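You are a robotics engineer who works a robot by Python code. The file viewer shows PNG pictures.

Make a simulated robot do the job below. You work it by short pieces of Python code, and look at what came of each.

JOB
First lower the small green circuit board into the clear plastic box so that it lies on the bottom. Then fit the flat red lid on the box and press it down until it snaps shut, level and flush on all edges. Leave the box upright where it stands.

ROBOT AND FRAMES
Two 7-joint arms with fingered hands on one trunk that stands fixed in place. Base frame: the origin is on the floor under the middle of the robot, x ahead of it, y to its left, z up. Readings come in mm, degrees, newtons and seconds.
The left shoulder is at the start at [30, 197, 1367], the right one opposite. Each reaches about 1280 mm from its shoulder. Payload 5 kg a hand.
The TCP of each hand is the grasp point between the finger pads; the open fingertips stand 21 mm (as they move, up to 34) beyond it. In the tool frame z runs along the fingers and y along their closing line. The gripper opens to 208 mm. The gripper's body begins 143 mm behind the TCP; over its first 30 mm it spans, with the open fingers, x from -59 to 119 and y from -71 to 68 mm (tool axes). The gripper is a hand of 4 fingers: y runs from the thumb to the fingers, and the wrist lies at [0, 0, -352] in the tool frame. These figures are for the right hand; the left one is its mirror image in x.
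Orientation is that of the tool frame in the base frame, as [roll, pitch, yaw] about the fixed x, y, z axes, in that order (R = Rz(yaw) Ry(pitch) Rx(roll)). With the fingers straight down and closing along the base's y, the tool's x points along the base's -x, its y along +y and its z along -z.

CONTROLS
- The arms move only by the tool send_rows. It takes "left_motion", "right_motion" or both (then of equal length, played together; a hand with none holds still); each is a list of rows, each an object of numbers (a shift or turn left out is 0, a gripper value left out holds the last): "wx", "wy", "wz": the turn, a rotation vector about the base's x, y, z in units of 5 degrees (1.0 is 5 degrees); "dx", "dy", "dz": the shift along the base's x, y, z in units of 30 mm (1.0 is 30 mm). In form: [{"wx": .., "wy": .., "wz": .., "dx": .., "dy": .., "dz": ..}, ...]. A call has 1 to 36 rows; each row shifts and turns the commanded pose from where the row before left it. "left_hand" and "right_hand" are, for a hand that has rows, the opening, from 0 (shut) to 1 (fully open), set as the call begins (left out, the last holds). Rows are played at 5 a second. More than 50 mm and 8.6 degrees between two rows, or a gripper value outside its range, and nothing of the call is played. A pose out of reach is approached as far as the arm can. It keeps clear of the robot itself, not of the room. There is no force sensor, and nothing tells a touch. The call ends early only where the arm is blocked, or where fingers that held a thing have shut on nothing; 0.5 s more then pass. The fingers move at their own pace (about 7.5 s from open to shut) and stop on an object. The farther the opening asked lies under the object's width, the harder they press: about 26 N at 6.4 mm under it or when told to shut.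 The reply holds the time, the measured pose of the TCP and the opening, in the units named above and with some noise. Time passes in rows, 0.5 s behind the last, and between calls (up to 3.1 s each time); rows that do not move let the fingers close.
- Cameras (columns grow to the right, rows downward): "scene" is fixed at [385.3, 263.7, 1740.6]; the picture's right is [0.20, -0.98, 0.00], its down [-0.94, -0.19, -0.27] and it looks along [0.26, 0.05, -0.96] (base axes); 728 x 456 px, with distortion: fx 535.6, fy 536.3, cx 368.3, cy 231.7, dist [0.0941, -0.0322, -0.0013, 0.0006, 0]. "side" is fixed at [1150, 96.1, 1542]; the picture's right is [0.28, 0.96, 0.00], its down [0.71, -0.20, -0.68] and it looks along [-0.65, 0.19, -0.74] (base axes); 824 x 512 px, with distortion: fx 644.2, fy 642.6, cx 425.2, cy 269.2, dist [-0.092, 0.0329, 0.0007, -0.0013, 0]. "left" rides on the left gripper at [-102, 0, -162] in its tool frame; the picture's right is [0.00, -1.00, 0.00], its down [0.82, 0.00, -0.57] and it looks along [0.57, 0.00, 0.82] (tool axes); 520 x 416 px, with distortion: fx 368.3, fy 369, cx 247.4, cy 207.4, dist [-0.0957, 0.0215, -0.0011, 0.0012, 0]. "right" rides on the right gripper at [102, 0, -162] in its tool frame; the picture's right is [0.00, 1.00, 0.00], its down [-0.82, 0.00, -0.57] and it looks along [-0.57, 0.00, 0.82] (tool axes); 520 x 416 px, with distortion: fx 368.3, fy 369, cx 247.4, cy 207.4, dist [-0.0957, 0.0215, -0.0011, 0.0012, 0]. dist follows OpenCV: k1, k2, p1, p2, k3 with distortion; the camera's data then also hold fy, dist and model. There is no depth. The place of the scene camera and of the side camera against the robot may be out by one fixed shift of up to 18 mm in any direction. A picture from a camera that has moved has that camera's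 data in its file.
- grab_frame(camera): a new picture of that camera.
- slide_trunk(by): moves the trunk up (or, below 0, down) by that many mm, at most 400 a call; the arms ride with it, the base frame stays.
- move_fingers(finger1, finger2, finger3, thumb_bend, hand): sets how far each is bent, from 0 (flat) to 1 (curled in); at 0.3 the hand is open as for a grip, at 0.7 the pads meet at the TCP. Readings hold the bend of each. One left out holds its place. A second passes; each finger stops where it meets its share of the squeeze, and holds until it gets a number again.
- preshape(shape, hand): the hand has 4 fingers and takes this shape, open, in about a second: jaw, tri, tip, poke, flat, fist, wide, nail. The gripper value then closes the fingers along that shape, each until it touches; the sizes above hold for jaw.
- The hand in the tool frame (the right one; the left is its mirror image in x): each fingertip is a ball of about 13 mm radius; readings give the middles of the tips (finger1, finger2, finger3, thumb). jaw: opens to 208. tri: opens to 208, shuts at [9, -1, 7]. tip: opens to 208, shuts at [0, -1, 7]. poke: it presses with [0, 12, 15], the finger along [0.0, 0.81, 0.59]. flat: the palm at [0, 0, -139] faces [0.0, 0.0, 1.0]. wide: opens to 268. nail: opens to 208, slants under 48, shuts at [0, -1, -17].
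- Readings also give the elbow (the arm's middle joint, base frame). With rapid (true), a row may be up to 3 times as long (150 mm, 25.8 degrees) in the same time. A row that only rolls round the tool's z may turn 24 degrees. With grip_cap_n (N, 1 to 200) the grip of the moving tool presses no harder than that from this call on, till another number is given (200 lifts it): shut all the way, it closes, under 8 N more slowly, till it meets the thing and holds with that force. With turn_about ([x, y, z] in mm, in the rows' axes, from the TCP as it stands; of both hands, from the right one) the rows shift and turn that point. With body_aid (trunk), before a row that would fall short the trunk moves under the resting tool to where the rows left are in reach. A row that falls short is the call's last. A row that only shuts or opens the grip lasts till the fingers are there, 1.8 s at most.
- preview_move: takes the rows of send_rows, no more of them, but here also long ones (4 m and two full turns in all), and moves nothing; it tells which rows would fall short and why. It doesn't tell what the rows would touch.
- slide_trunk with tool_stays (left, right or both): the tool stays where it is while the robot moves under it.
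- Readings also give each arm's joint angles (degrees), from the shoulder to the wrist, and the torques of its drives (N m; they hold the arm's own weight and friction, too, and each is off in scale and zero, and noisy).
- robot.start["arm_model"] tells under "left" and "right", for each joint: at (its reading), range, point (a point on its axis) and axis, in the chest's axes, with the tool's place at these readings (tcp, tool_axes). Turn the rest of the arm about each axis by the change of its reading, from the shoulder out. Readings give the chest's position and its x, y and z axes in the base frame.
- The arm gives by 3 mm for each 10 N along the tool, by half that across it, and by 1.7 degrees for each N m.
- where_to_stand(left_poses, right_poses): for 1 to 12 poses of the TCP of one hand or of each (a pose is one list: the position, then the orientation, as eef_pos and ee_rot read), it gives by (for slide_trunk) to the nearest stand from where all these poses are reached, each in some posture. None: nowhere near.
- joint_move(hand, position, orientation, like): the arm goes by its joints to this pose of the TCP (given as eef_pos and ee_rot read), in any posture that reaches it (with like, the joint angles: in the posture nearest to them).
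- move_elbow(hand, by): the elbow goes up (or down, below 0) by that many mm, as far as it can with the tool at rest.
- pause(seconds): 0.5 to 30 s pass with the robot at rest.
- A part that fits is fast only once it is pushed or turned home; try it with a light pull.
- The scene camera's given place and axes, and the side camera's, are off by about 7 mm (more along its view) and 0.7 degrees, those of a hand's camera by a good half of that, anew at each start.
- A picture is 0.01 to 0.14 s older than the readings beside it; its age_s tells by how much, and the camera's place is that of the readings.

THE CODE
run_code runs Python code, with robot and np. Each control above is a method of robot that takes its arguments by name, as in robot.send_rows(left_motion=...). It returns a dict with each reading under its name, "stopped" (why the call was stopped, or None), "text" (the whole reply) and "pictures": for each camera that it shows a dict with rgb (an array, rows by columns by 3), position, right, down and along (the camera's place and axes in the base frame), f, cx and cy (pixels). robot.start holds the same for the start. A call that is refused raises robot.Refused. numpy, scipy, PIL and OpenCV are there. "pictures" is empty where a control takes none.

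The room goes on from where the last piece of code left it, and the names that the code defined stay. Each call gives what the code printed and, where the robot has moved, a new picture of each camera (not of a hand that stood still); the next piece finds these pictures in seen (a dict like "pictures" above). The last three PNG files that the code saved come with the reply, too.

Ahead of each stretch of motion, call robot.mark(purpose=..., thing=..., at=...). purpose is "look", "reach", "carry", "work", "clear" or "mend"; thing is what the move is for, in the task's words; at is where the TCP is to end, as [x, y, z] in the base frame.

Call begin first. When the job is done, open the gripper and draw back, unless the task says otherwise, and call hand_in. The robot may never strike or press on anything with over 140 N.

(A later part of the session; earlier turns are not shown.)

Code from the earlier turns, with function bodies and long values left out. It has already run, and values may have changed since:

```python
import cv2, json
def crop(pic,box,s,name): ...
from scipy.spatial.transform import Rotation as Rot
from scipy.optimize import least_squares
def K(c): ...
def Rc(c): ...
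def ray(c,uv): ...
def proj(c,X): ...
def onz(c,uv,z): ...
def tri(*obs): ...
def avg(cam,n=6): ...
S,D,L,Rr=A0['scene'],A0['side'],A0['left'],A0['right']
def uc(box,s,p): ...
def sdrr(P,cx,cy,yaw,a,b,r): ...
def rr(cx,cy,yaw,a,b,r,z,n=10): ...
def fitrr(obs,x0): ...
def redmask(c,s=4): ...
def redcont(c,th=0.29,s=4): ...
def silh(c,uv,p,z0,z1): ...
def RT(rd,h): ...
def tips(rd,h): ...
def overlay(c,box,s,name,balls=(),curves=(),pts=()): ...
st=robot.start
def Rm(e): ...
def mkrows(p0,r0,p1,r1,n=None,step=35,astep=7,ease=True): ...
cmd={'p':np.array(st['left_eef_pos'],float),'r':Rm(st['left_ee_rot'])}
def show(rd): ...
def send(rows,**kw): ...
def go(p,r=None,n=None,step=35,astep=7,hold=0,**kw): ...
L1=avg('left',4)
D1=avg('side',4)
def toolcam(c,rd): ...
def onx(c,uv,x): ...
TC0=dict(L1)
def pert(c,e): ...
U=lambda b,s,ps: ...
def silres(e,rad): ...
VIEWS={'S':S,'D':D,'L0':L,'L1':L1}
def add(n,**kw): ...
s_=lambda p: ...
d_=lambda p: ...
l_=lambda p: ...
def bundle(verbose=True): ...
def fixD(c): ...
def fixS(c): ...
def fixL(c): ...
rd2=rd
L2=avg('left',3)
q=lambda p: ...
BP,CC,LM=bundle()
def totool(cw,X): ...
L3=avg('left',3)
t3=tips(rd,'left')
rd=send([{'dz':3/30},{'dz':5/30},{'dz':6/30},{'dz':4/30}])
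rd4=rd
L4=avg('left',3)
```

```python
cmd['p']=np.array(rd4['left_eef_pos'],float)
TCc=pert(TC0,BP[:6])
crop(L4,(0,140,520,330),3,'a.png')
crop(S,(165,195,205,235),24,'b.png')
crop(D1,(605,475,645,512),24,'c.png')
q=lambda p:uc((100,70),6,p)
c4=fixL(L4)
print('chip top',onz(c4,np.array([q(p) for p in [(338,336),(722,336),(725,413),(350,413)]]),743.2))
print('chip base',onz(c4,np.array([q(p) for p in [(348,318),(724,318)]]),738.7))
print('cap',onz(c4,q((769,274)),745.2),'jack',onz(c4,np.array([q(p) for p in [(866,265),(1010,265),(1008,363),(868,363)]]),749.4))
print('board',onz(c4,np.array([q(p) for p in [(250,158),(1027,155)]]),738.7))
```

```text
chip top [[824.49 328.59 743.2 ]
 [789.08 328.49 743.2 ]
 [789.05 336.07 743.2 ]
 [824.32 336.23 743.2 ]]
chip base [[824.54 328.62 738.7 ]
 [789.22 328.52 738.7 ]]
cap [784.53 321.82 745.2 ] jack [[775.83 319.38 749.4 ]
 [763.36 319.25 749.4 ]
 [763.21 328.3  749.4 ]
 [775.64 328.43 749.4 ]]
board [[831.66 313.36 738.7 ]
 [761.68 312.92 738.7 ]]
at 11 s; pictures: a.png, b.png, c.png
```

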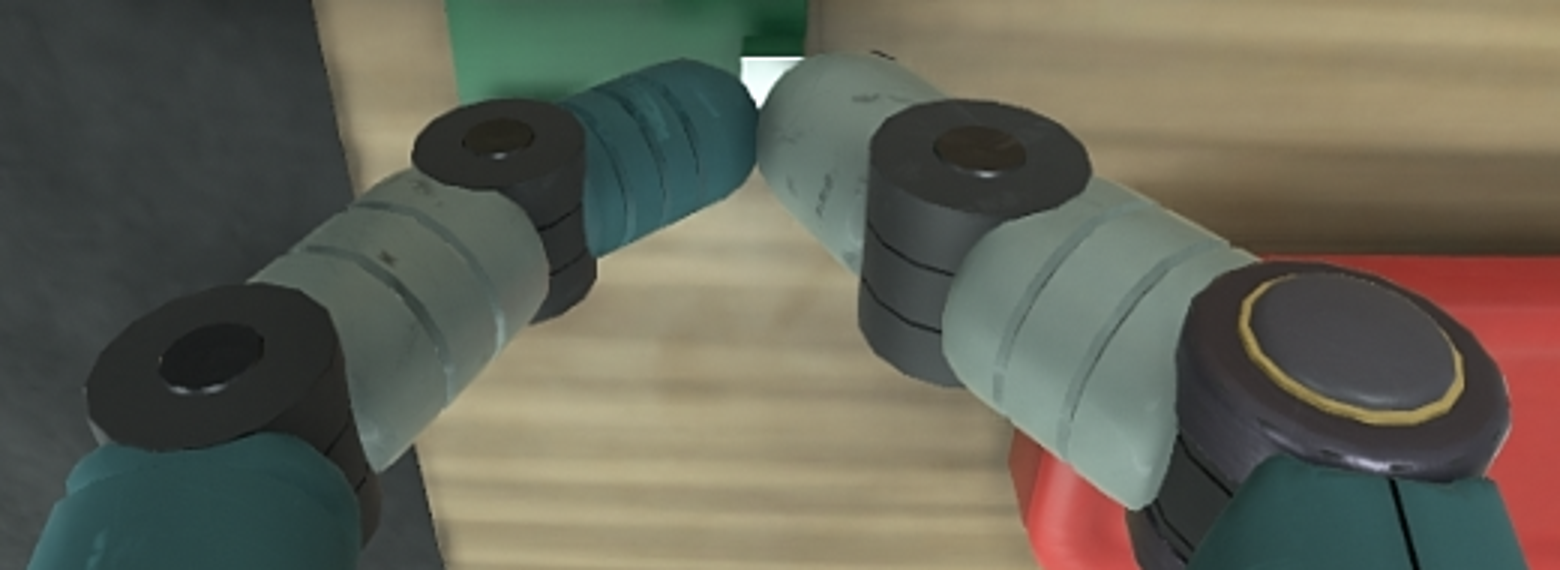

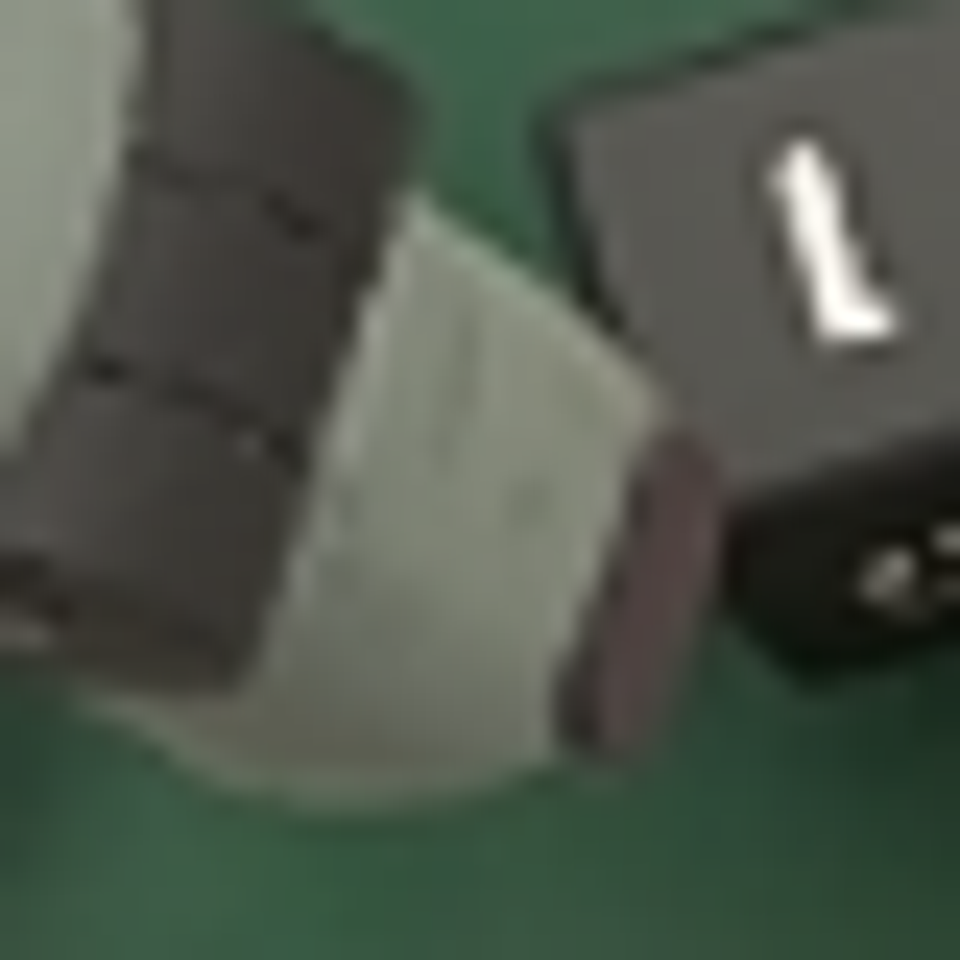

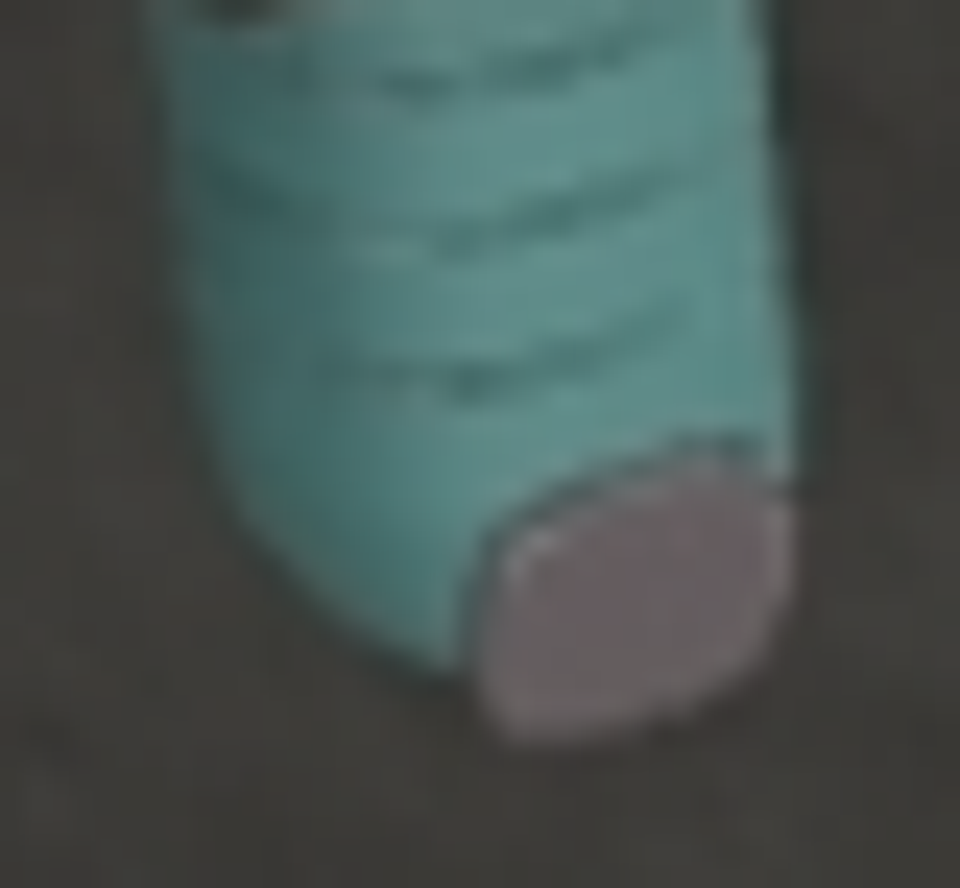

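```python
u3=lambda p:uc((0,140),3,p)
for xf,xt in [(-13,-15),(-14.5,-17)]:
    fd=onx(TCc,u3((498,143)),xf);td=onx(TCc,u3((980,158)),xt)
    ft=np.array([0,10.1,8.0]);tt=np.array([0,-16.2,6.5])
    for d,t in[(fd,ft),(td,tt)]:
        v=(t-d)[1:];print(d,np.linalg.norm(v),np.degrees(np.arctan2(abs(v[0]),v[1])))
print('mid',onx(TCc,u3((213,365)),-16),onx(TCc,u3((1350,368)),-19))
print('radii',np.linalg.norm(onx(TCc,u3((411,150)),-14)-onx(TCc,u3((585,140)),-14))/2,np.linalg.norm(onx(TCc,u3((870,150)),-16)-onx(TCc,u3((1090,165)),-16))/2,
 np.linalg.norm(onx(TCc,u3((84,385)),-16)-onx(TCc,u3((342,345)),-16))/2)
# thumb nail, open hand at the start
R0,t0=RT(st,'left')
def incam(c):
    d=dict(c);d['position']=R0.T@(c['position']-t0)
    for k in['right','down','along']:d[k]=R0.T@c[k]
    return d
Ds,Ss=incam(CC['D']),incam(CC['S'])
def ballc(c,uv,r,x0):
    f=lambda p:np.linalg.norm(np.cross(ray(c,uv),np.array([0,*p])-c['position']),axis=1)-r
    return least_squares(f,x0).x
cD=ballc(Ds,U((600,80),20,[(350,742),(440,762),(530,745),(600,700),(650,635)]),15,[-119,6]);print('ball D',cD)
for p,x in [((280,770),-9),((160,620),9),((200,495),9),((320,630),-9)]: print('nail D',onx(Ds,uc((600,80),20,p),x)[1:]-cD)
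print('joint D',onx(Ds,uc((600,80),20,(715,250)),-16)[1:]-cD, 'joint L',onx(TCc,uc((430,150),10,(800,470)),-16))
for p,x in [((725,500),-8),((665,745),8)]: print('nail S',onx(Ss,uc((165,195),24,p),x))
for x in(-6,-8,-10): print('nail corner, shut',onx(TCc,uc((100,70),6,(1145,520)),x),onx(TCc,uc((100,70),6,(1190,536)),x))
```

```text
[-13.    35.25 -15.88] 34.68016223196943 46.485074742209825
[-15.   -33.7  -23.16] 34.44291211001856 30.545512932851704
[-14.5   34.58 -18.32] 35.950267978449006 42.92772092361821
[-17.   -32.93 -26.32] 36.8439549850055 27.012952070064078
mid [-16.    56.88 -66.75] [-19.   -64.42 -70.24]
radii 12.535265363174993 15.045336561000896 13.85233291751689
ball D [-120.39    5.02]
nail D [-14.52  10.41]
nail D [-13.78  10.62]
nail D [-12.96   1.16]
nail D [-14.08  -0.19]
joint D [  3.11 -29.82] joint L [ -16.   -111.15  -27.83]
nail S [  -8.   -136.36   19.13]
nail S [   8.   -140.77    9.88]
nail corner, shut [ -6.   -23.81  27.65] [ -6.   -27.57  24.51]
nail corner, shut [ -8.   -23.34  23.69] [ -8.   -27.01  20.61]
nail corner, shut [-10.   -22.86  19.72] [-10.   -26.45  16.72]
at 11 s; pictures: none, as the robot has not moved
```

```python
zb=741.0
ch=onz(c4,np.array([q(p) for p in [(338,336),(722,336),(725,413),(350,413)]]),zb+4.3)
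jk=onz(c4,np.array([q(p) for p in [(866,265),(1010,265),(1008,363),(868,363)]]),zb+10.8)
us=onz(c4,np.array([q(p) for p in [(881,534),(1008,534)]]),zb+9.9)
print(ch,jk,us,sep='\n')
yn=(jk[2,1]+us[1,1])/2; xt=(jk[2,0]+us[1,0])/2-11.8; xf=ch[[0,3],0].mean()-2.7
print(yn,xt,xf)
rt=Rot.from_rotvec([0,-3.7,0],degrees=True)*Rm([180,0,90.3])
cmd['r']=Rm(rd4['left_ee_rot'])
g=np.array([(xt+xf)/2+0.85,yn,764.5]);print(g)
robot.mark(purpose='mend',thing='small green circuit board',at=[float(v) for v in g.round(1)])
mid=g+[0,0,16]
rows=mkrows(cmd['p'],cmd['r'],mid,rt,n=5)+mkrows(mid,rt,g+[0,0,4.5],rt,n=3)
rd=send(rows,left_hand=52/208)
rd5=rd;L5=avg('left',3)
crop(L5,(130,100,360,250),6,'a.png')
print(tips(rd,'left'))
```

```text
[[823.92 327.75 745.3 ]
 [788.89 327.64 745.3 ]
 [788.87 335.15 745.3 ]
 [823.75 335.3  745.3 ]]
[[775.79 318.5  751.8 ]
 [763.48 318.37 751.8 ]
 [763.33 327.3  751.8 ]
 [775.6  327.43 751.8 ]]
[[774.38 344.56 750.9 ]
 [762.68 344.43 750.9 ]]
335.8631675715214 751.2067972708203 821.1345859031718
[787.02 335.86 764.5 ]
cmd [787.02 335.86 769.  ]
stopped None
time_s 14.0
left_eef_pos [787.5, 335.7, 769.2]
left_ee_rot [176.4, -0.2, 90.5]
left_width 50.1
left_bend [0.0, 0.6, 0.0, 0.6]
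left_fingertips [[-36.4, 163.9, -20.1], [0.2, 38.5, 9.0], [36.6, 163.6, -19.3], [-0.3, -41.3, 6.1]]
left_joint angles [14.8, 67.2, -2.0, 75.6, -32.6, 31.9, 11.5]
left_joint torques [-19.2, -53.14, 4.76, -16.99, -0.56, -0.89, 0.17]
chest position [6.0, 1.3, 1365.2]
[[950.13 300.61 799.42]
 [826.49 336.26 762.64]
 [949.24 373.61 798.86]
 [746.67 335.07 760.52]]
at 14 s; pictures: scene, left, side, a.png
```

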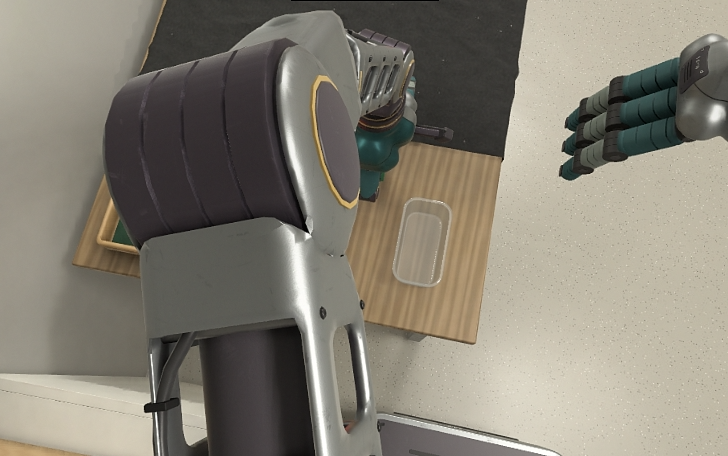

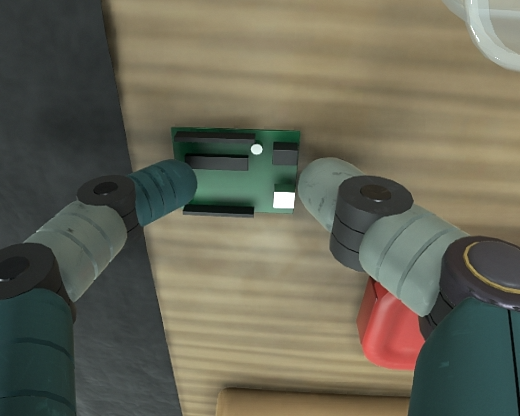

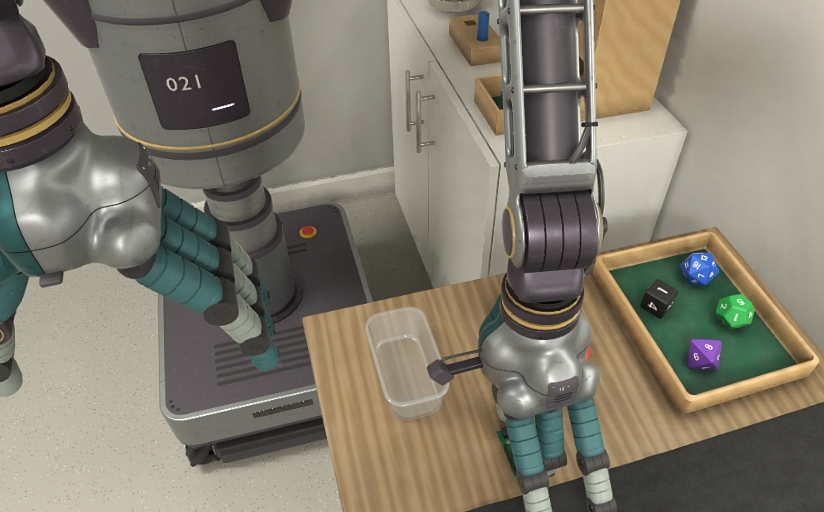

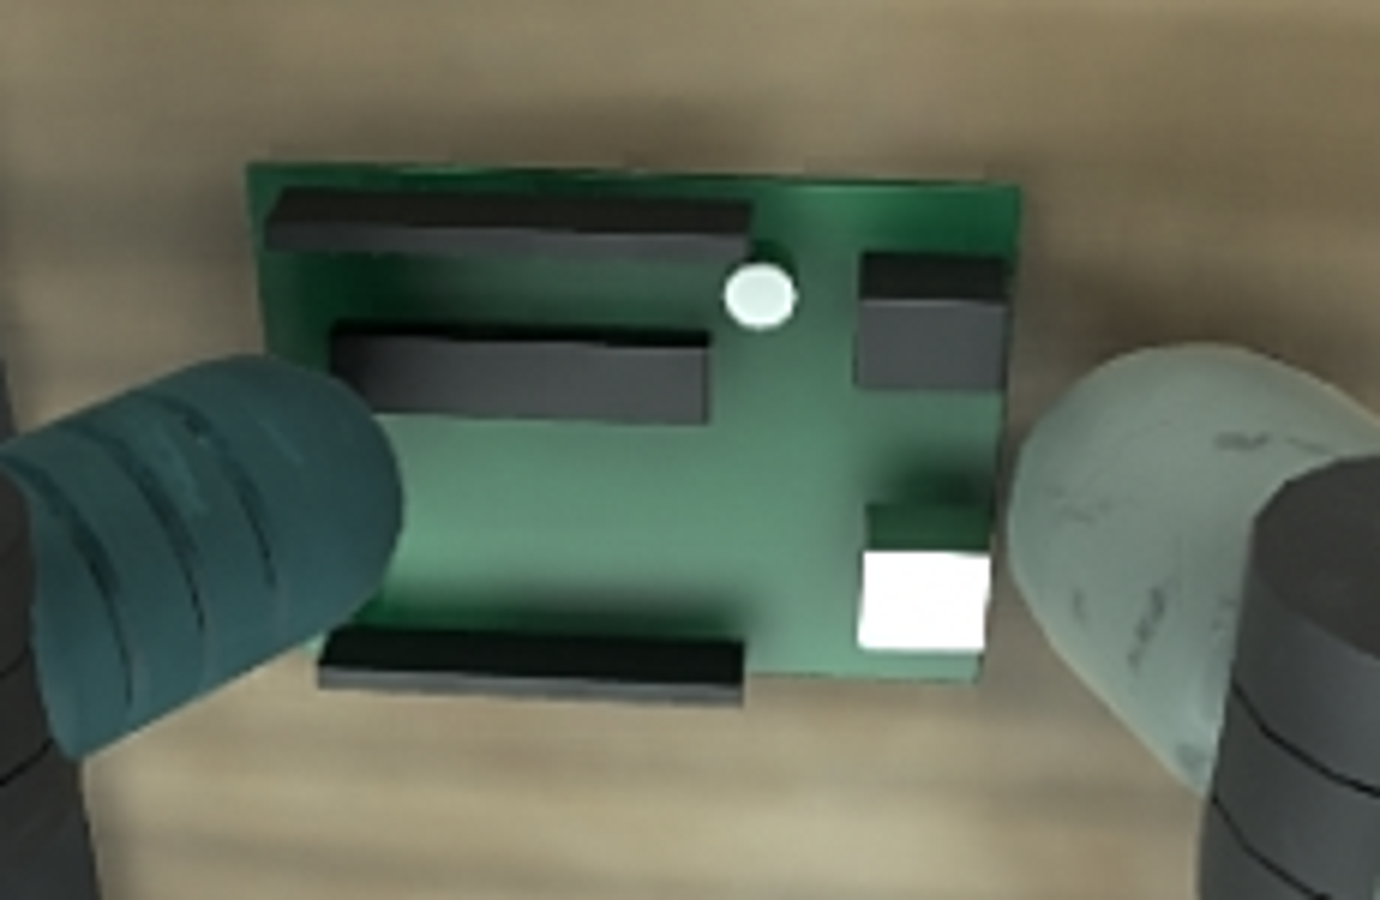

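```python
q5=lambda p:uc((130,100),6,p)
c5=fixL(L5)
print(onz(c5,np.array([q5(p) for p in [(328,338),(710,348),(708,424)]]),zb+4.3))
print(onz(c5,np.array([q5(p) for p in [(1003,392)]]),zb+10.8),onz(c5,np.array([q5(p) for p in [(990,552)]]),zb+9.9))
print(onz(c5,np.array([q5(p) for p in [(246,162),(1022,183),(976,683)]]),zb))
rd=go(cmd['p']+[-0.2,0.2,-5.5],n=3)
print(tips(rd,'left'))
```

```text
[[823.3  328.32 745.3 ]
 [788.49 327.91 745.3 ]
 [788.62 335.67 745.3 ]]
[[762.6  327.68 751.8 ]] [[762.37 344.59 750.9 ]]
[[830.38 313.3  741.  ]
 [761.71 312.89 741.  ]
 [761.73 366.35 741.  ]]
cmd [786.82 336.06 763.5 ]
stopped None
time_s 15.1
left_eef_pos [787.6, 335.8, 764.7]
left_ee_rot [176.6, -0.2, 90.6]
left_width 51.0
left_bend [0.0, 0.6, 0.0, 0.6]
left_fingertips [[-36.4, 163.9, -20.1], [0.2, 38.5, 9.0], [36.6, 163.6, -19.3], [-0.3, -41.3, 6.1]]
left_joint angles [15.0, 67.6, -2.0, 75.0, -32.6, 32.2, 11.2]
left_joint torques [-18.55, -50.23, 4.85, -16.73, -0.35, -1.17, -0.01]
chest position [5.6, 1.2, 1365.3]
[[950.39 301.   794.36]
 [826.56 336.43 758.  ]
 [949.38 373.99 793.8 ]
 [746.74 335.1  756.16]]
at 15 s; pictures: scene, left, side
```

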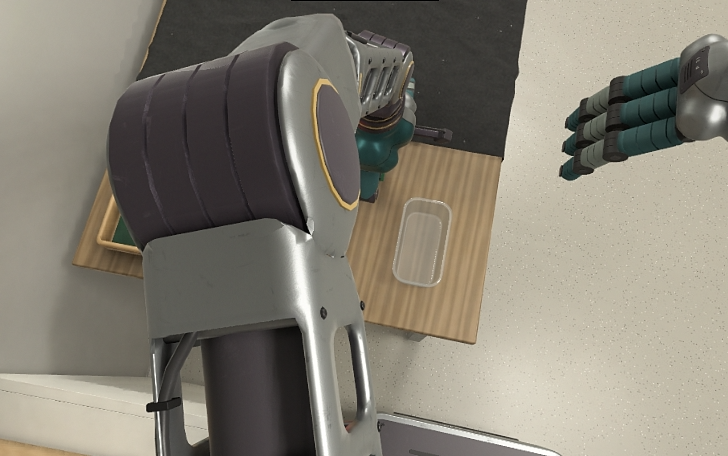

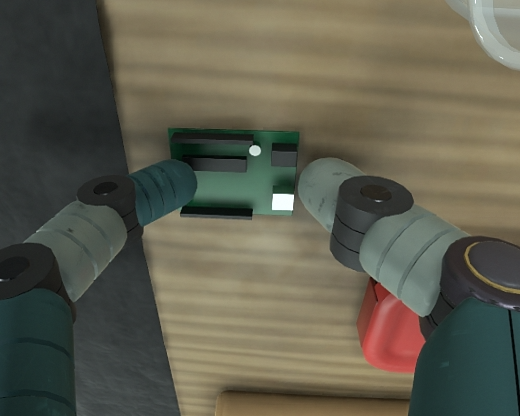

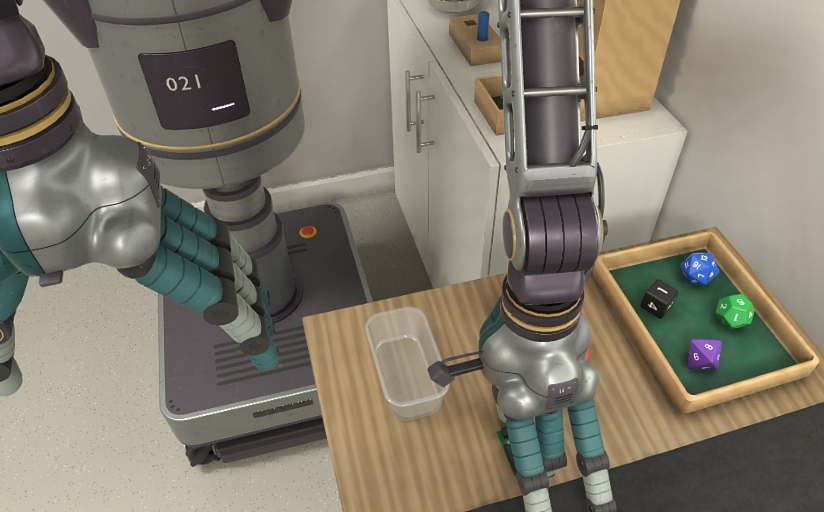

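```python
L6=avg('left',3)
def shift(a,b,box):
    x0,y0,x1,y1=box
    A=cv2.cvtColor(a['rgb'],cv2.COLOR_RGB2GRAY)[y0:y1,x0:x1].astype(np.float32);Bm=cv2.cvtColor(b['rgb'],cv2.COLOR_RGB2GRAY).astype(np.float32)
    W=np.array([[1,0,x0],[0,1,y0]],np.float32)
    try:
        cc,W=cv2.findTransformECC(A,Bm,W,cv2.MOTION_TRANSLATION,(3,100,1e-5),None,1)
        return np.round([W[0,2]-x0,W[1,2]-y0,cc],2)
    except Exception as e: return None
print('finger',shift(L5,L6,(82,180,130,215)),'thumb',shift(L5,L6,(345,180,405,225)))
rd=send([{'dx':0}]*3,left_hand=0,grip_cap_n=6)
rd7=rd;L7=avg('left',3)
print(tips(rd,'left'))
crop(L7,(130,100,360,250),6,'a.png')
```

```text
finger [-0.04 -0.03  1.  ] thumb [0.32 0.21 1.  ]
cmd [786.82 336.06 763.5 ]
stopped None
time_s 16.8
left_eef_pos [787.8, 335.6, 764.3]
left_ee_rot [176.6, -0.2, 90.5]
left_width 43.8
left_bend [0.2, 0.62, 0.2, 0.61]
left_fingertips [[-36.9, 131.9, 2.5], [-0.3, 32.3, 8.3], [36.8, 131.7, 1.7], [0.6, -38.4, 5.1]]
left_joint angles [15.0, 67.6, -2.0, 75.1, -32.6, 32.0, 11.3]
left_joint torques [-19.31, -51.68, 5.25, -16.09, -0.45, -1.17, 0.09]
chest position [5.7, 1.2, 1365.2]
[[919.93 299.83 769.5 ]
 [820.54 335.61 757.93]
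 [919.04 373.53 770.54]
 [749.77 335.89 756.93]]
at 17 s; pictures: scene, left, side, a.png
```

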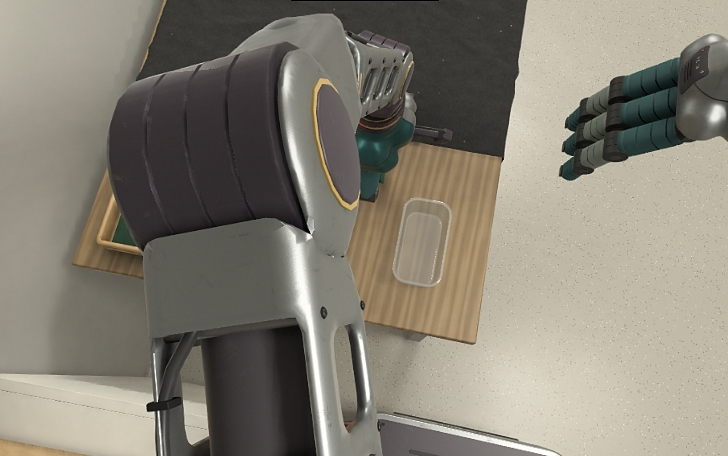

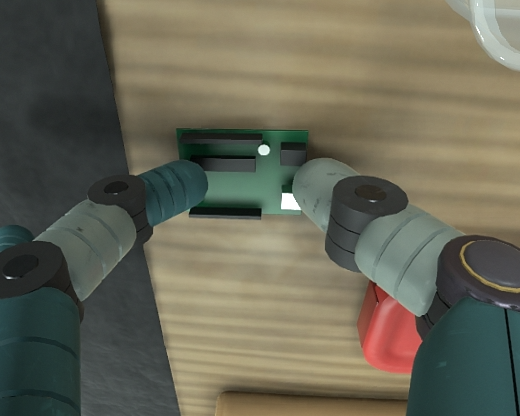

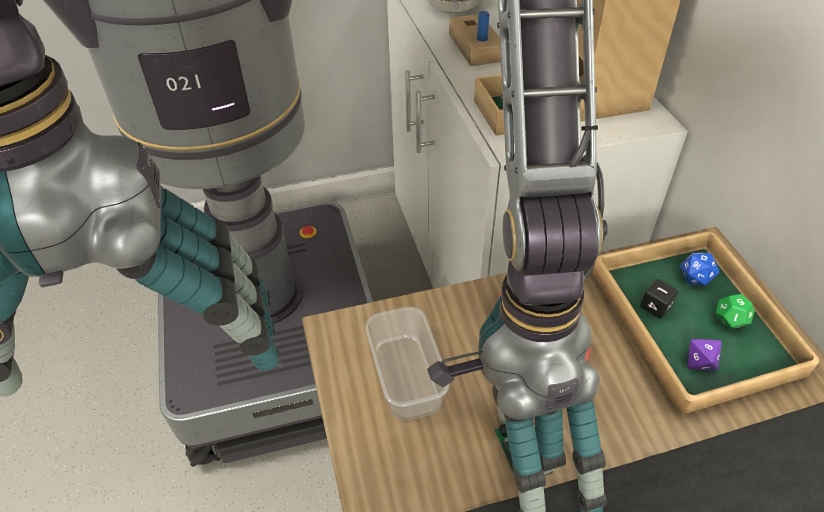

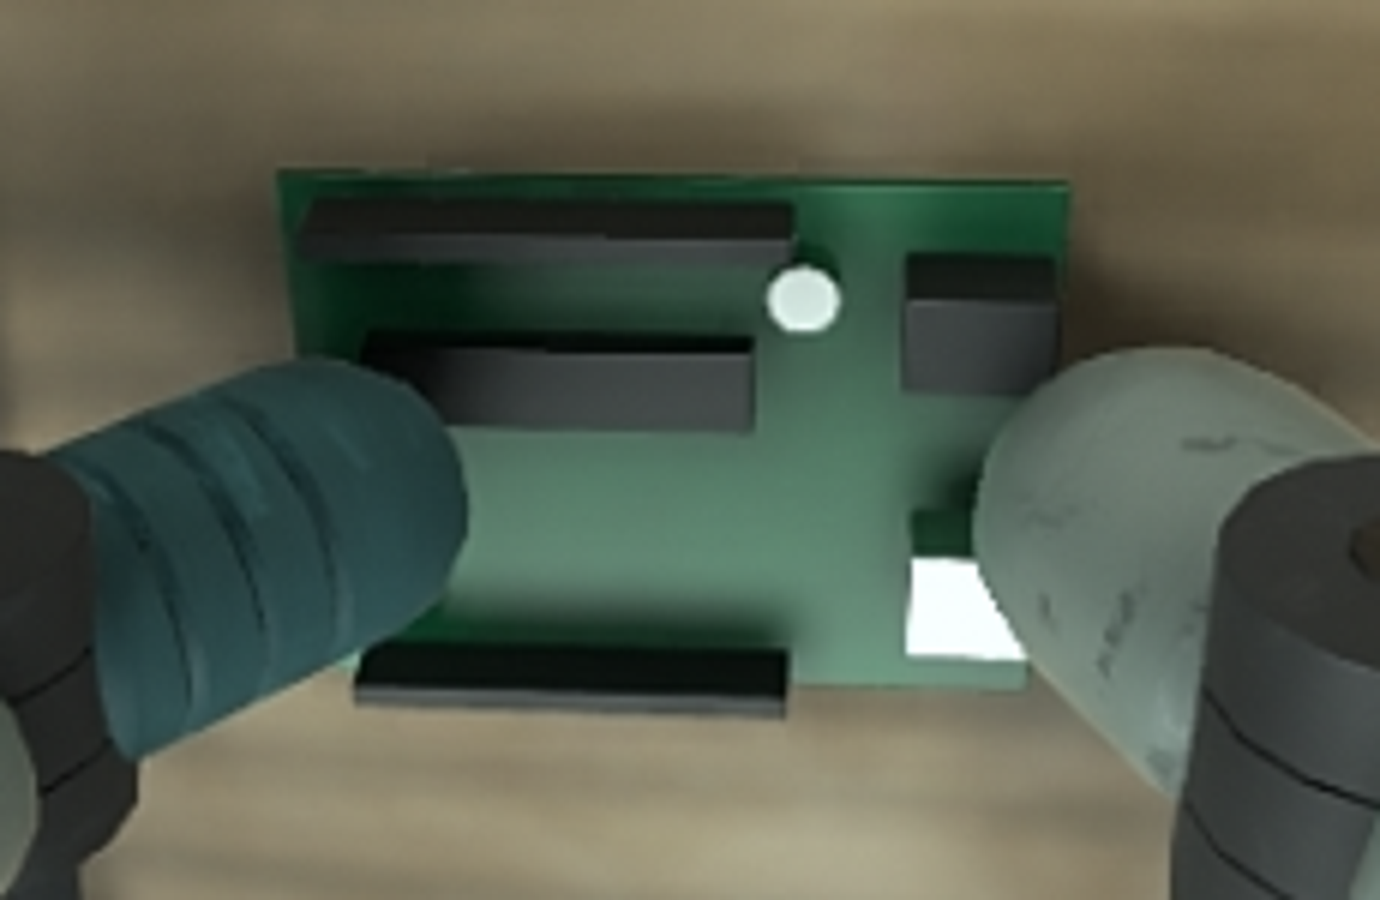

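```python
robot.mark(purpose='carry',thing='small green circuit board',at=[640,216,767])
rd=send([{'dz':3/30},{'dz':5/30},{'dz':5/30},{'dz':3/30}])
rd8=rd;L8=avg('left',3)
print(tips(rd,'left'))
print('board',shift(L7,L8,(225,130,290,170)))
crop(L8,(130,100,360,250),6,'a.png')
```

```text
cmd [786.82 336.06 779.5 ]
stopped stopped in row 4 (left hand): the held thing left the tool; the commanded pose is now the measured one
time_s 18.0
left_eef_pos [787.4, 336.5, 779.3]
left_ee_rot [176.2, -0.2, 90.5]
left_width 30.0
left_bend [0.03, 0.65, 0.03, 0.63]
left_fingertips [[-36.8, 160.5, -15.9], [-0.5, 24.7, 8.0], [37.1, 160.1, -15.8], [-0.1, -32.0, 5.6]]
left_joint angles [14.5, 66.0, -2.2, 76.8, -32.5, 31.8, 11.6]
left_joint torques [-19.13, -52.11, 5.66, -17.37, -0.42, -0.76, 0.0]
chest position [5.9, 1.3, 1365.2]
[[946.81 301.   805.67]
 [812.58 336.24 772.95]
 [945.77 374.89 805.81]
 [755.84 336.15 771.59]]
board [7.85 8.98 0.28]
at 18 s; pictures: scene, left, side, a.png
```

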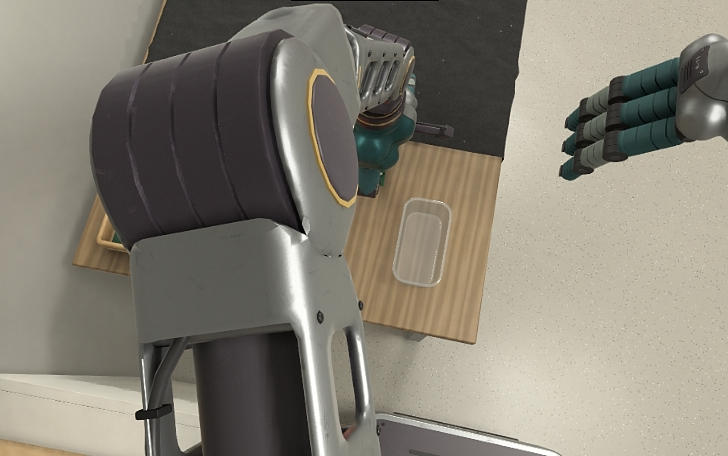

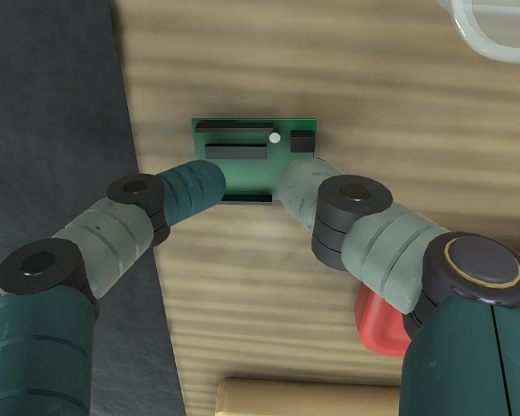

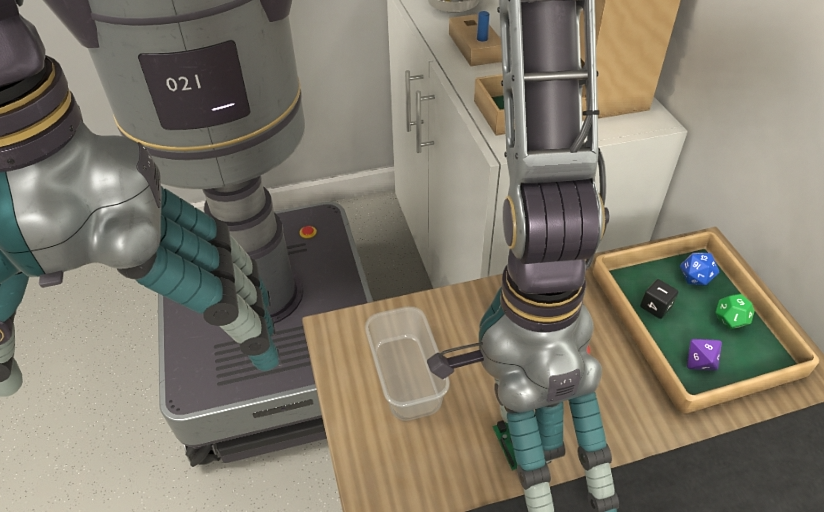

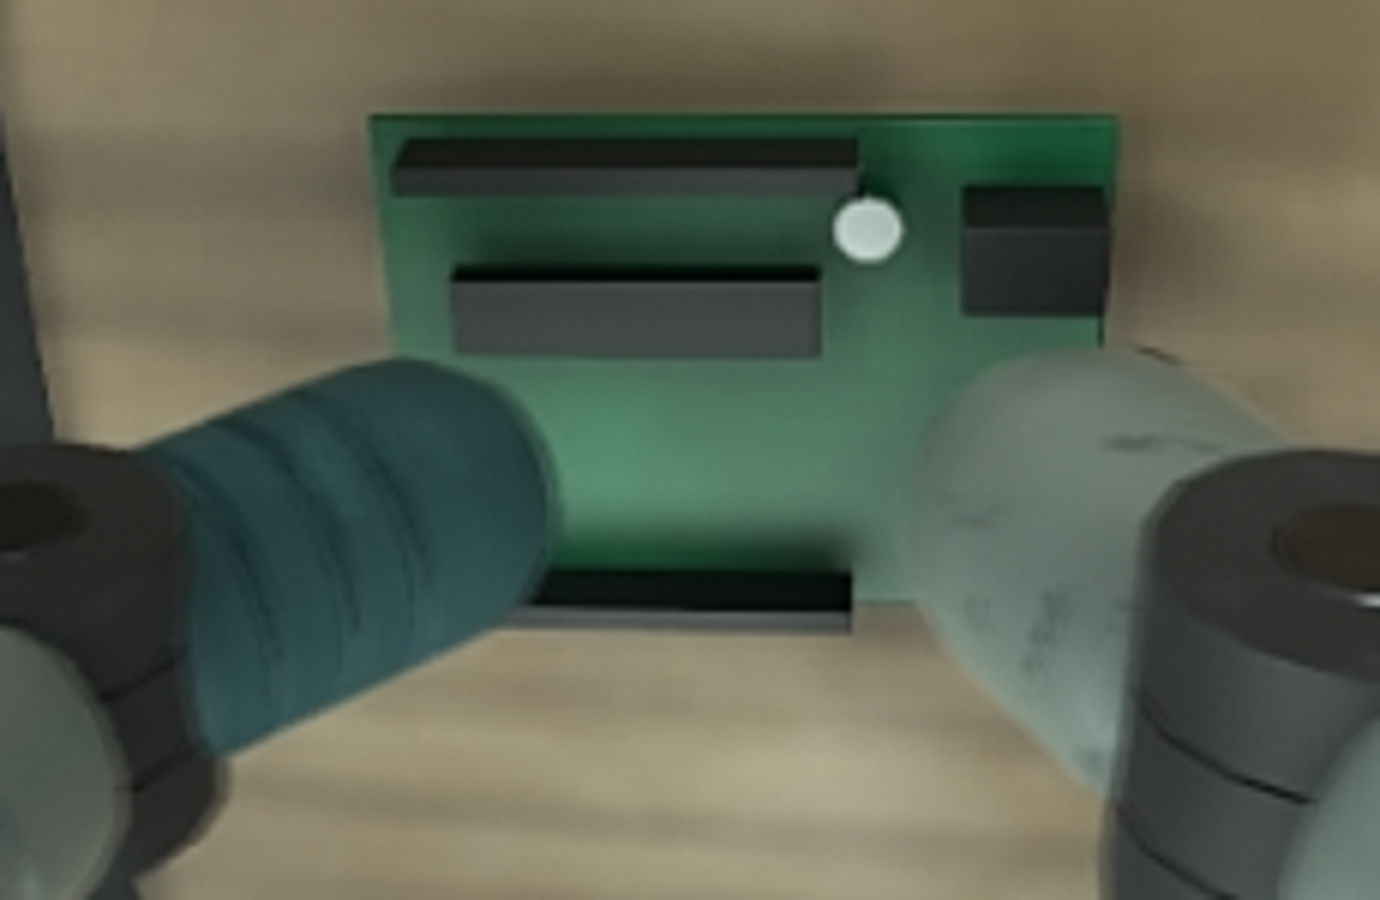

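```python
c8=fixL(L8);zb=739.3
ch=onz(c8,np.array([q5(p) for p in [(449,279),(822,283),(821,358),(453,355)]]),zb+4.3)
print(ch,ch.mean(0),'cap',onz(c8,q5((868,230)),zb+6.7))
bb=onz(c8,np.array([q5(p) for p in [(367,113),(1122,116)]]),zb);print(bb,np.degrees(np.arctan2(*(bb[0]-bb[1])[[1,0]])))
cmd['p']=np.array(rd8['left_eef_pos'],float);cmd['r']=Rm(rd8['left_ee_rot'])
g=np.array([ch[:,0].mean()+3.3,ch[:,1].mean()+3.5,763.3]);print(g)
rt=Rot.from_rotvec([0,-3.0,0],degrees=True)*Rm([180,0,91.3])
robot.mark(purpose='mend',thing='small green circuit board',at=[float(v) for v in g.round(1)])
mid=g+[-1,0,14]
rd=send(mkrows(cmd['p'],cmd['r'],mid,rt,n=3)+mkrows(mid,rt,g+[0,0,7],rt,n=2),left_hand=16/208)
rd9=rd;L9=avg('left',2)
crop(L9,(130,100,360,250),6,'a.png')
print(tips(rd,'left'))
```

```text
[[813.58 330.23 743.6 ]
 [778.   329.14 743.6 ]
 [777.79 337.04 743.6 ]
 [813.63 338.35 743.6 ]] [795.75 333.69 743.6 ] cap [773.97 322.48 746.  ]
[[821.33 315.49 739.3 ]
 [751.25 313.13 739.3 ]] 1.9294083652175684
[799.05 337.19 763.3 ]
cmd [799.05 337.19 770.3 ]
stopped None
time_s 19.7
left_eef_pos [799.4, 334.8, 771.7]
left_ee_rot [177.2, 0.0, 91.0]
left_width 15.1
left_bend [0.01, 0.67, 0.01, 0.67]
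left_fingertips [[-36.8, 160.5, -15.9], [0.0, 20.6, 8.5], [37.1, 160.1, -15.8], [-0.2, -22.4, 5.6]]
left_joint angles [15.1, 68.3, -1.2, 72.3, -31.5, 34.8, 10.4]
left_joint torques [-20.07, -52.77, 5.49, -17.69, -0.5, -0.91, -0.02]
chest position [6.0, 1.3, 1365.2]
[[959.55 300.79 795.42]
 [820.39 335.17 764.22]
 [957.87 374.67 795.3 ]
 [777.31 334.21 765.01]]
at 20 s; pictures: scene, left, side, a.png
```

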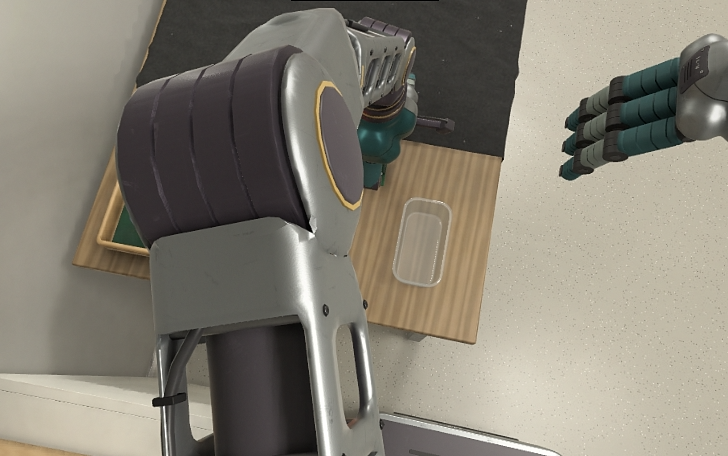

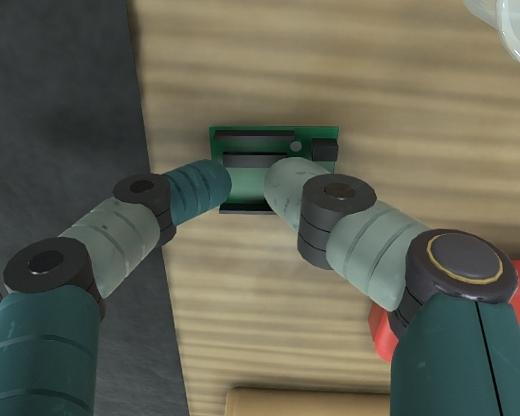

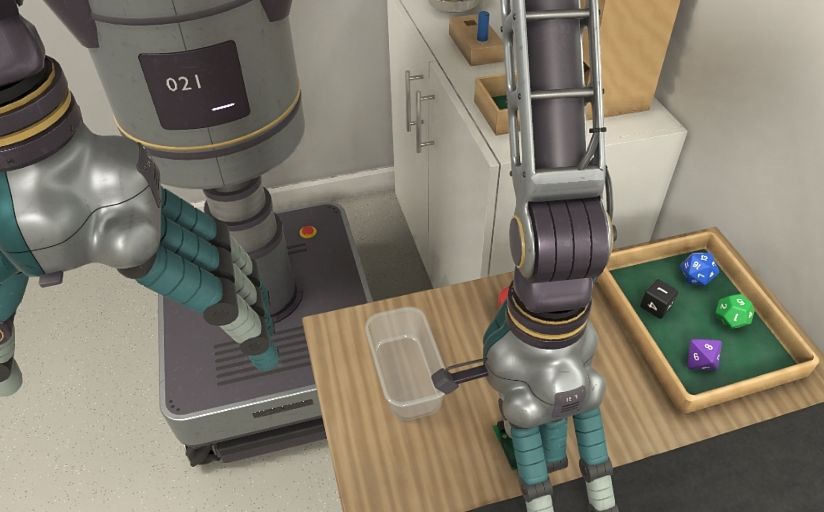

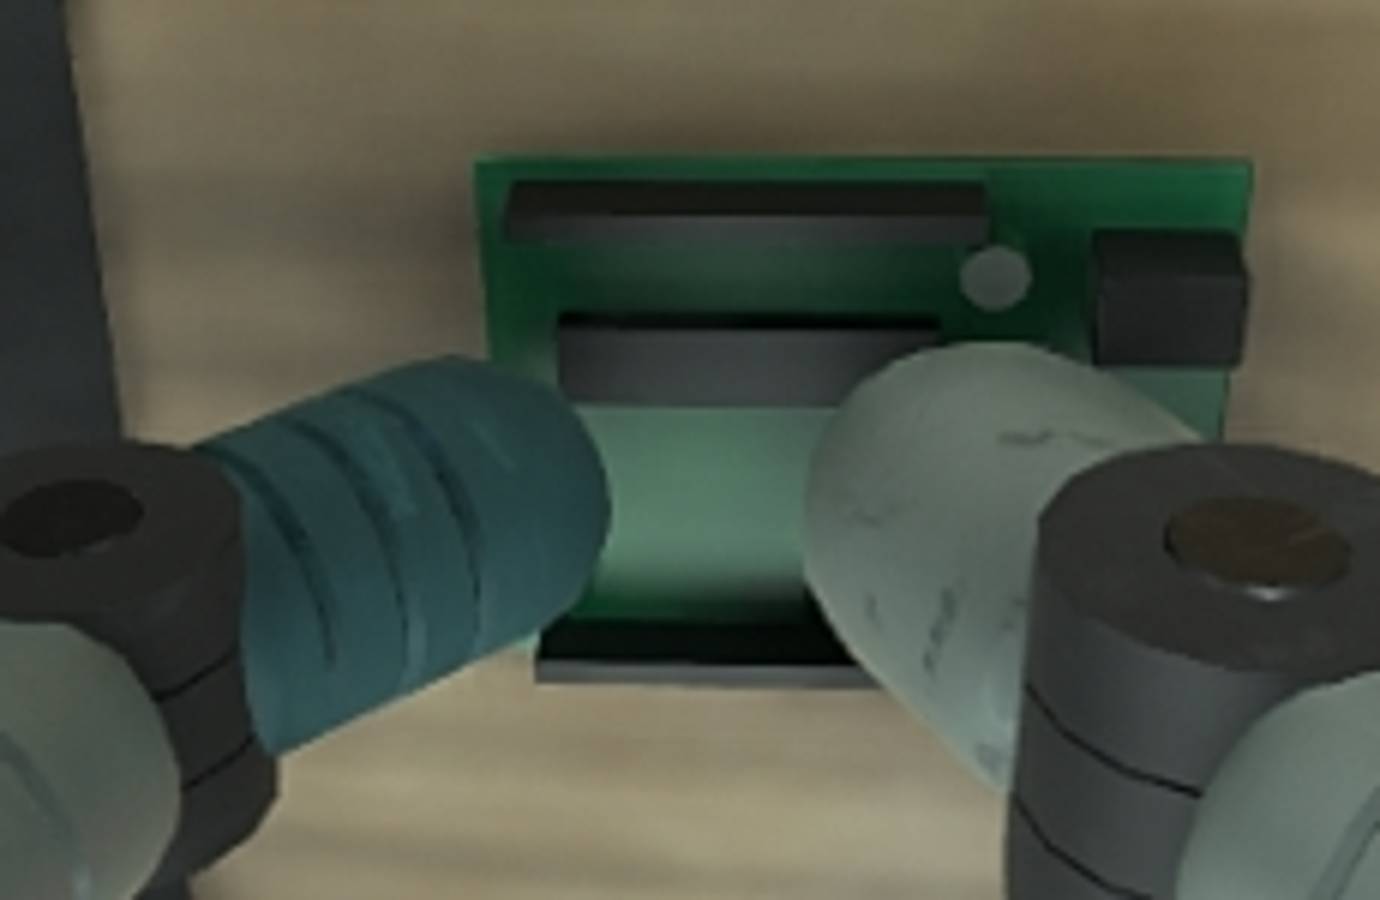

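```python
c9=fixL(L9)
ch9=onz(c9,np.array([q5(p) for p in [(554,327),(940,332),(559,404)]]),zb+4.3);cap9=onz(c9,q5((996,277)),zb+6.7)
print(ch9,cap9)
print(totool(c9,np.r_[ch9,[cap9]]))
off=totool(c9,[cap9])[0,0]   # want the capacitor's axis 14 mm beside the pinch line
dy=14+off;print(dy)
rd=go(cmd['p']+[-0.7,float(np.clip(dy,-1,3)),-8.2],n=3)
print(tips(rd,'left'))
L10=avg('left',2)
print('finger',shift(L9,L10,(118,177,168,210)),'thumb',shift(L9,L10,(305,178,370,222)))
```

```text
[[812.57 329.55 743.6 ]
 [777.24 328.41 743.6 ]
 [812.25 337.54 743.6 ]] [772.89 321.6  746.  ]
[[ -6.04  13.7   30.29]
 [ -6.36 -21.61  28.57]
 [  1.95  13.57  30.27]
 [-13.07 -26.    25.96]]
0.9309586059742969
cmd [798.35 338.12 762.1 ]
stopped None
time_s 20.8
left_eef_pos [796.9, 336.4, 767.3]
left_ee_rot [177.2, 0.0, 91.0]
left_width 15.4
left_bend [0.0, 0.67, 0.0, 0.67]
left_fingertips [[-36.8, 164.3, -20.1], [0.0, 20.6, 8.5], [37.6, 163.6, -20.2], [0.3, -21.7, 4.6]]
left_joint angles [15.3, 68.9, -1.2, 71.7, -31.4, 35.0, 10.1]
left_joint torques [-18.0, -50.63, 4.42, -17.65, -0.63, -1.21, -0.09]
chest position [5.4, 1.0, 1365.3]
[[960.64 302.45 795.4 ]
 [817.89 336.77 759.82]
 [958.64 376.83 795.47]
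 [775.45 336.33 761.65]]
finger [-0.03 -0.03  1.  ] thumb [-0.82  0.44  0.99]
at 21 s; pictures: scene, left, side
```

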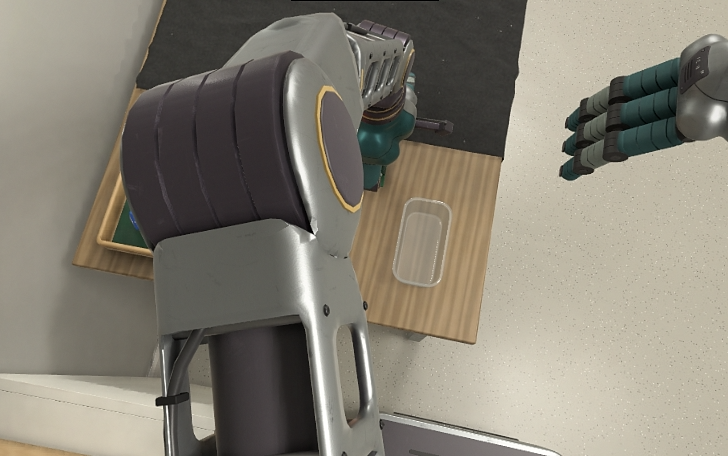

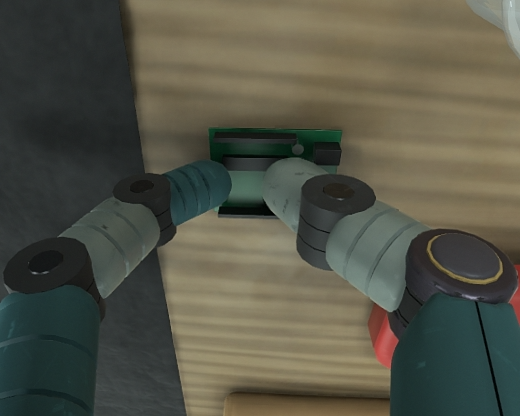

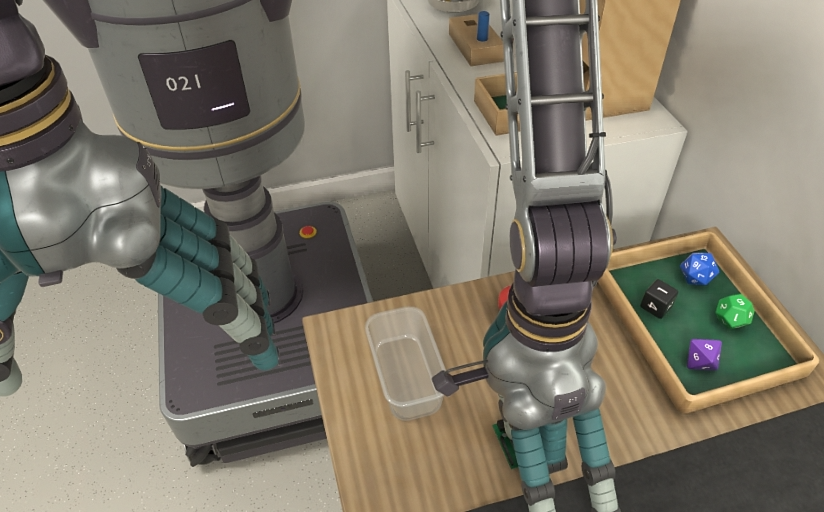

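```python
rd10=rd
def ortho(c,z,xr,yr,res=0.5,gray=True):
    xs=np.arange(xr[0],xr[1],res);ys=np.arange(yr[0],yr[1],res)
    Xg,Yg=np.meshgrid(xs,ys);Pw=np.c_[Xg.ravel(),Yg.ravel(),np.full(Xg.size,z)]
    Y=(Pw-c['position'])@Rc(c).T;x=Y[:,0]/Y[:,2];y=Y[:,1]/Y[:,2];k1,k2,p1,p2,_=c['dist'];r2=x*x+y*y;k=1+k1*r2+k2*r2*r2
    u=(x*k+2*p1*x*y+p2*(r2+2*x*x))*c['f']+c['cx'];v=(y*k+p1*(r2+2*y*y)+2*p2*x*y)*c['fy']+c['cy']
    im=c['rgb'].astype(np.float32); 
    if gray: im=im.mean(2)
    return cv2.remap(im,u.reshape(Xg.shape).astype(np.float32),v.reshape(Xg.shape).astype(np.float32),cv2.INTER_CUBIC)
# length of the board in each view by sub-pixel edges, on the plane z=740
def blen(c,x0,z=740):
    o=ortho(c,z,(x0-8,x0+78),(320,326),0.1,False).mean(0)
    g=(o[:,1]-o[:,0])/(o.sum(1)); 
    return o
import matplotlib; matplotlib.use('Agg')
import matplotlib.pyplot as plt
from scipy.ndimage import gaussian_filter1d as gf
def edge(prof,x,lo,hi):
    d=np.abs(gf(prof,2,order=1));m=(x>lo)&(x<hi);i=np.argmax(d*m);w=d[i-8:i+9]**3;return (x[i-8:i+9]*w).sum()/w.sum()
for nm,c,x0,yy in [('L1',fixL(L1),765.4,314),('L2',fixL(L2),765.4,315),('L3',fixL(L3),761,315),('L4',fixL(L4),761.6,313.6),('L5',fixL(L5),761.6,314.3),('L6',fixL(L6),761.6,314.3)]:
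    x=np.arange(x0-8,x0+78,0.1)
    o=ortho(c,744.3,(x0-8,x0+78),(329.5,332),0.1,False).mean(0);pr=o[:,1]
    a,b=edge(pr,x,x0+24,x0+30),edge(pr,x,x0+59,x0+65)
    o=ortho(c,740,(x0-8,x0+78),(yy,yy+1),0.1,False).mean(0);pr=o[:,0]
    e,f=edge(pr,x,x0-3,x0+3),edge(pr,x,x0+67.5,x0+73)
    print(nm,c['position'],'chip',round(b-a,2),'board',round(f-e,2))
crop(L10,(130,100,360,250),6,'a.png')
crop(avg('side',2),(480,400,540,480),12,'b.png')
```

```text
Traceback (most recent call last):
  File "code28", line 15, in <module>
    import matplotlib; matplotlib.use('Agg')
    ^^^^^^^^^^^^^^^^^
ModuleNotFoundError: No module named 'matplotlib'
at 21 s; pictures: none, as the robot has not moved
```

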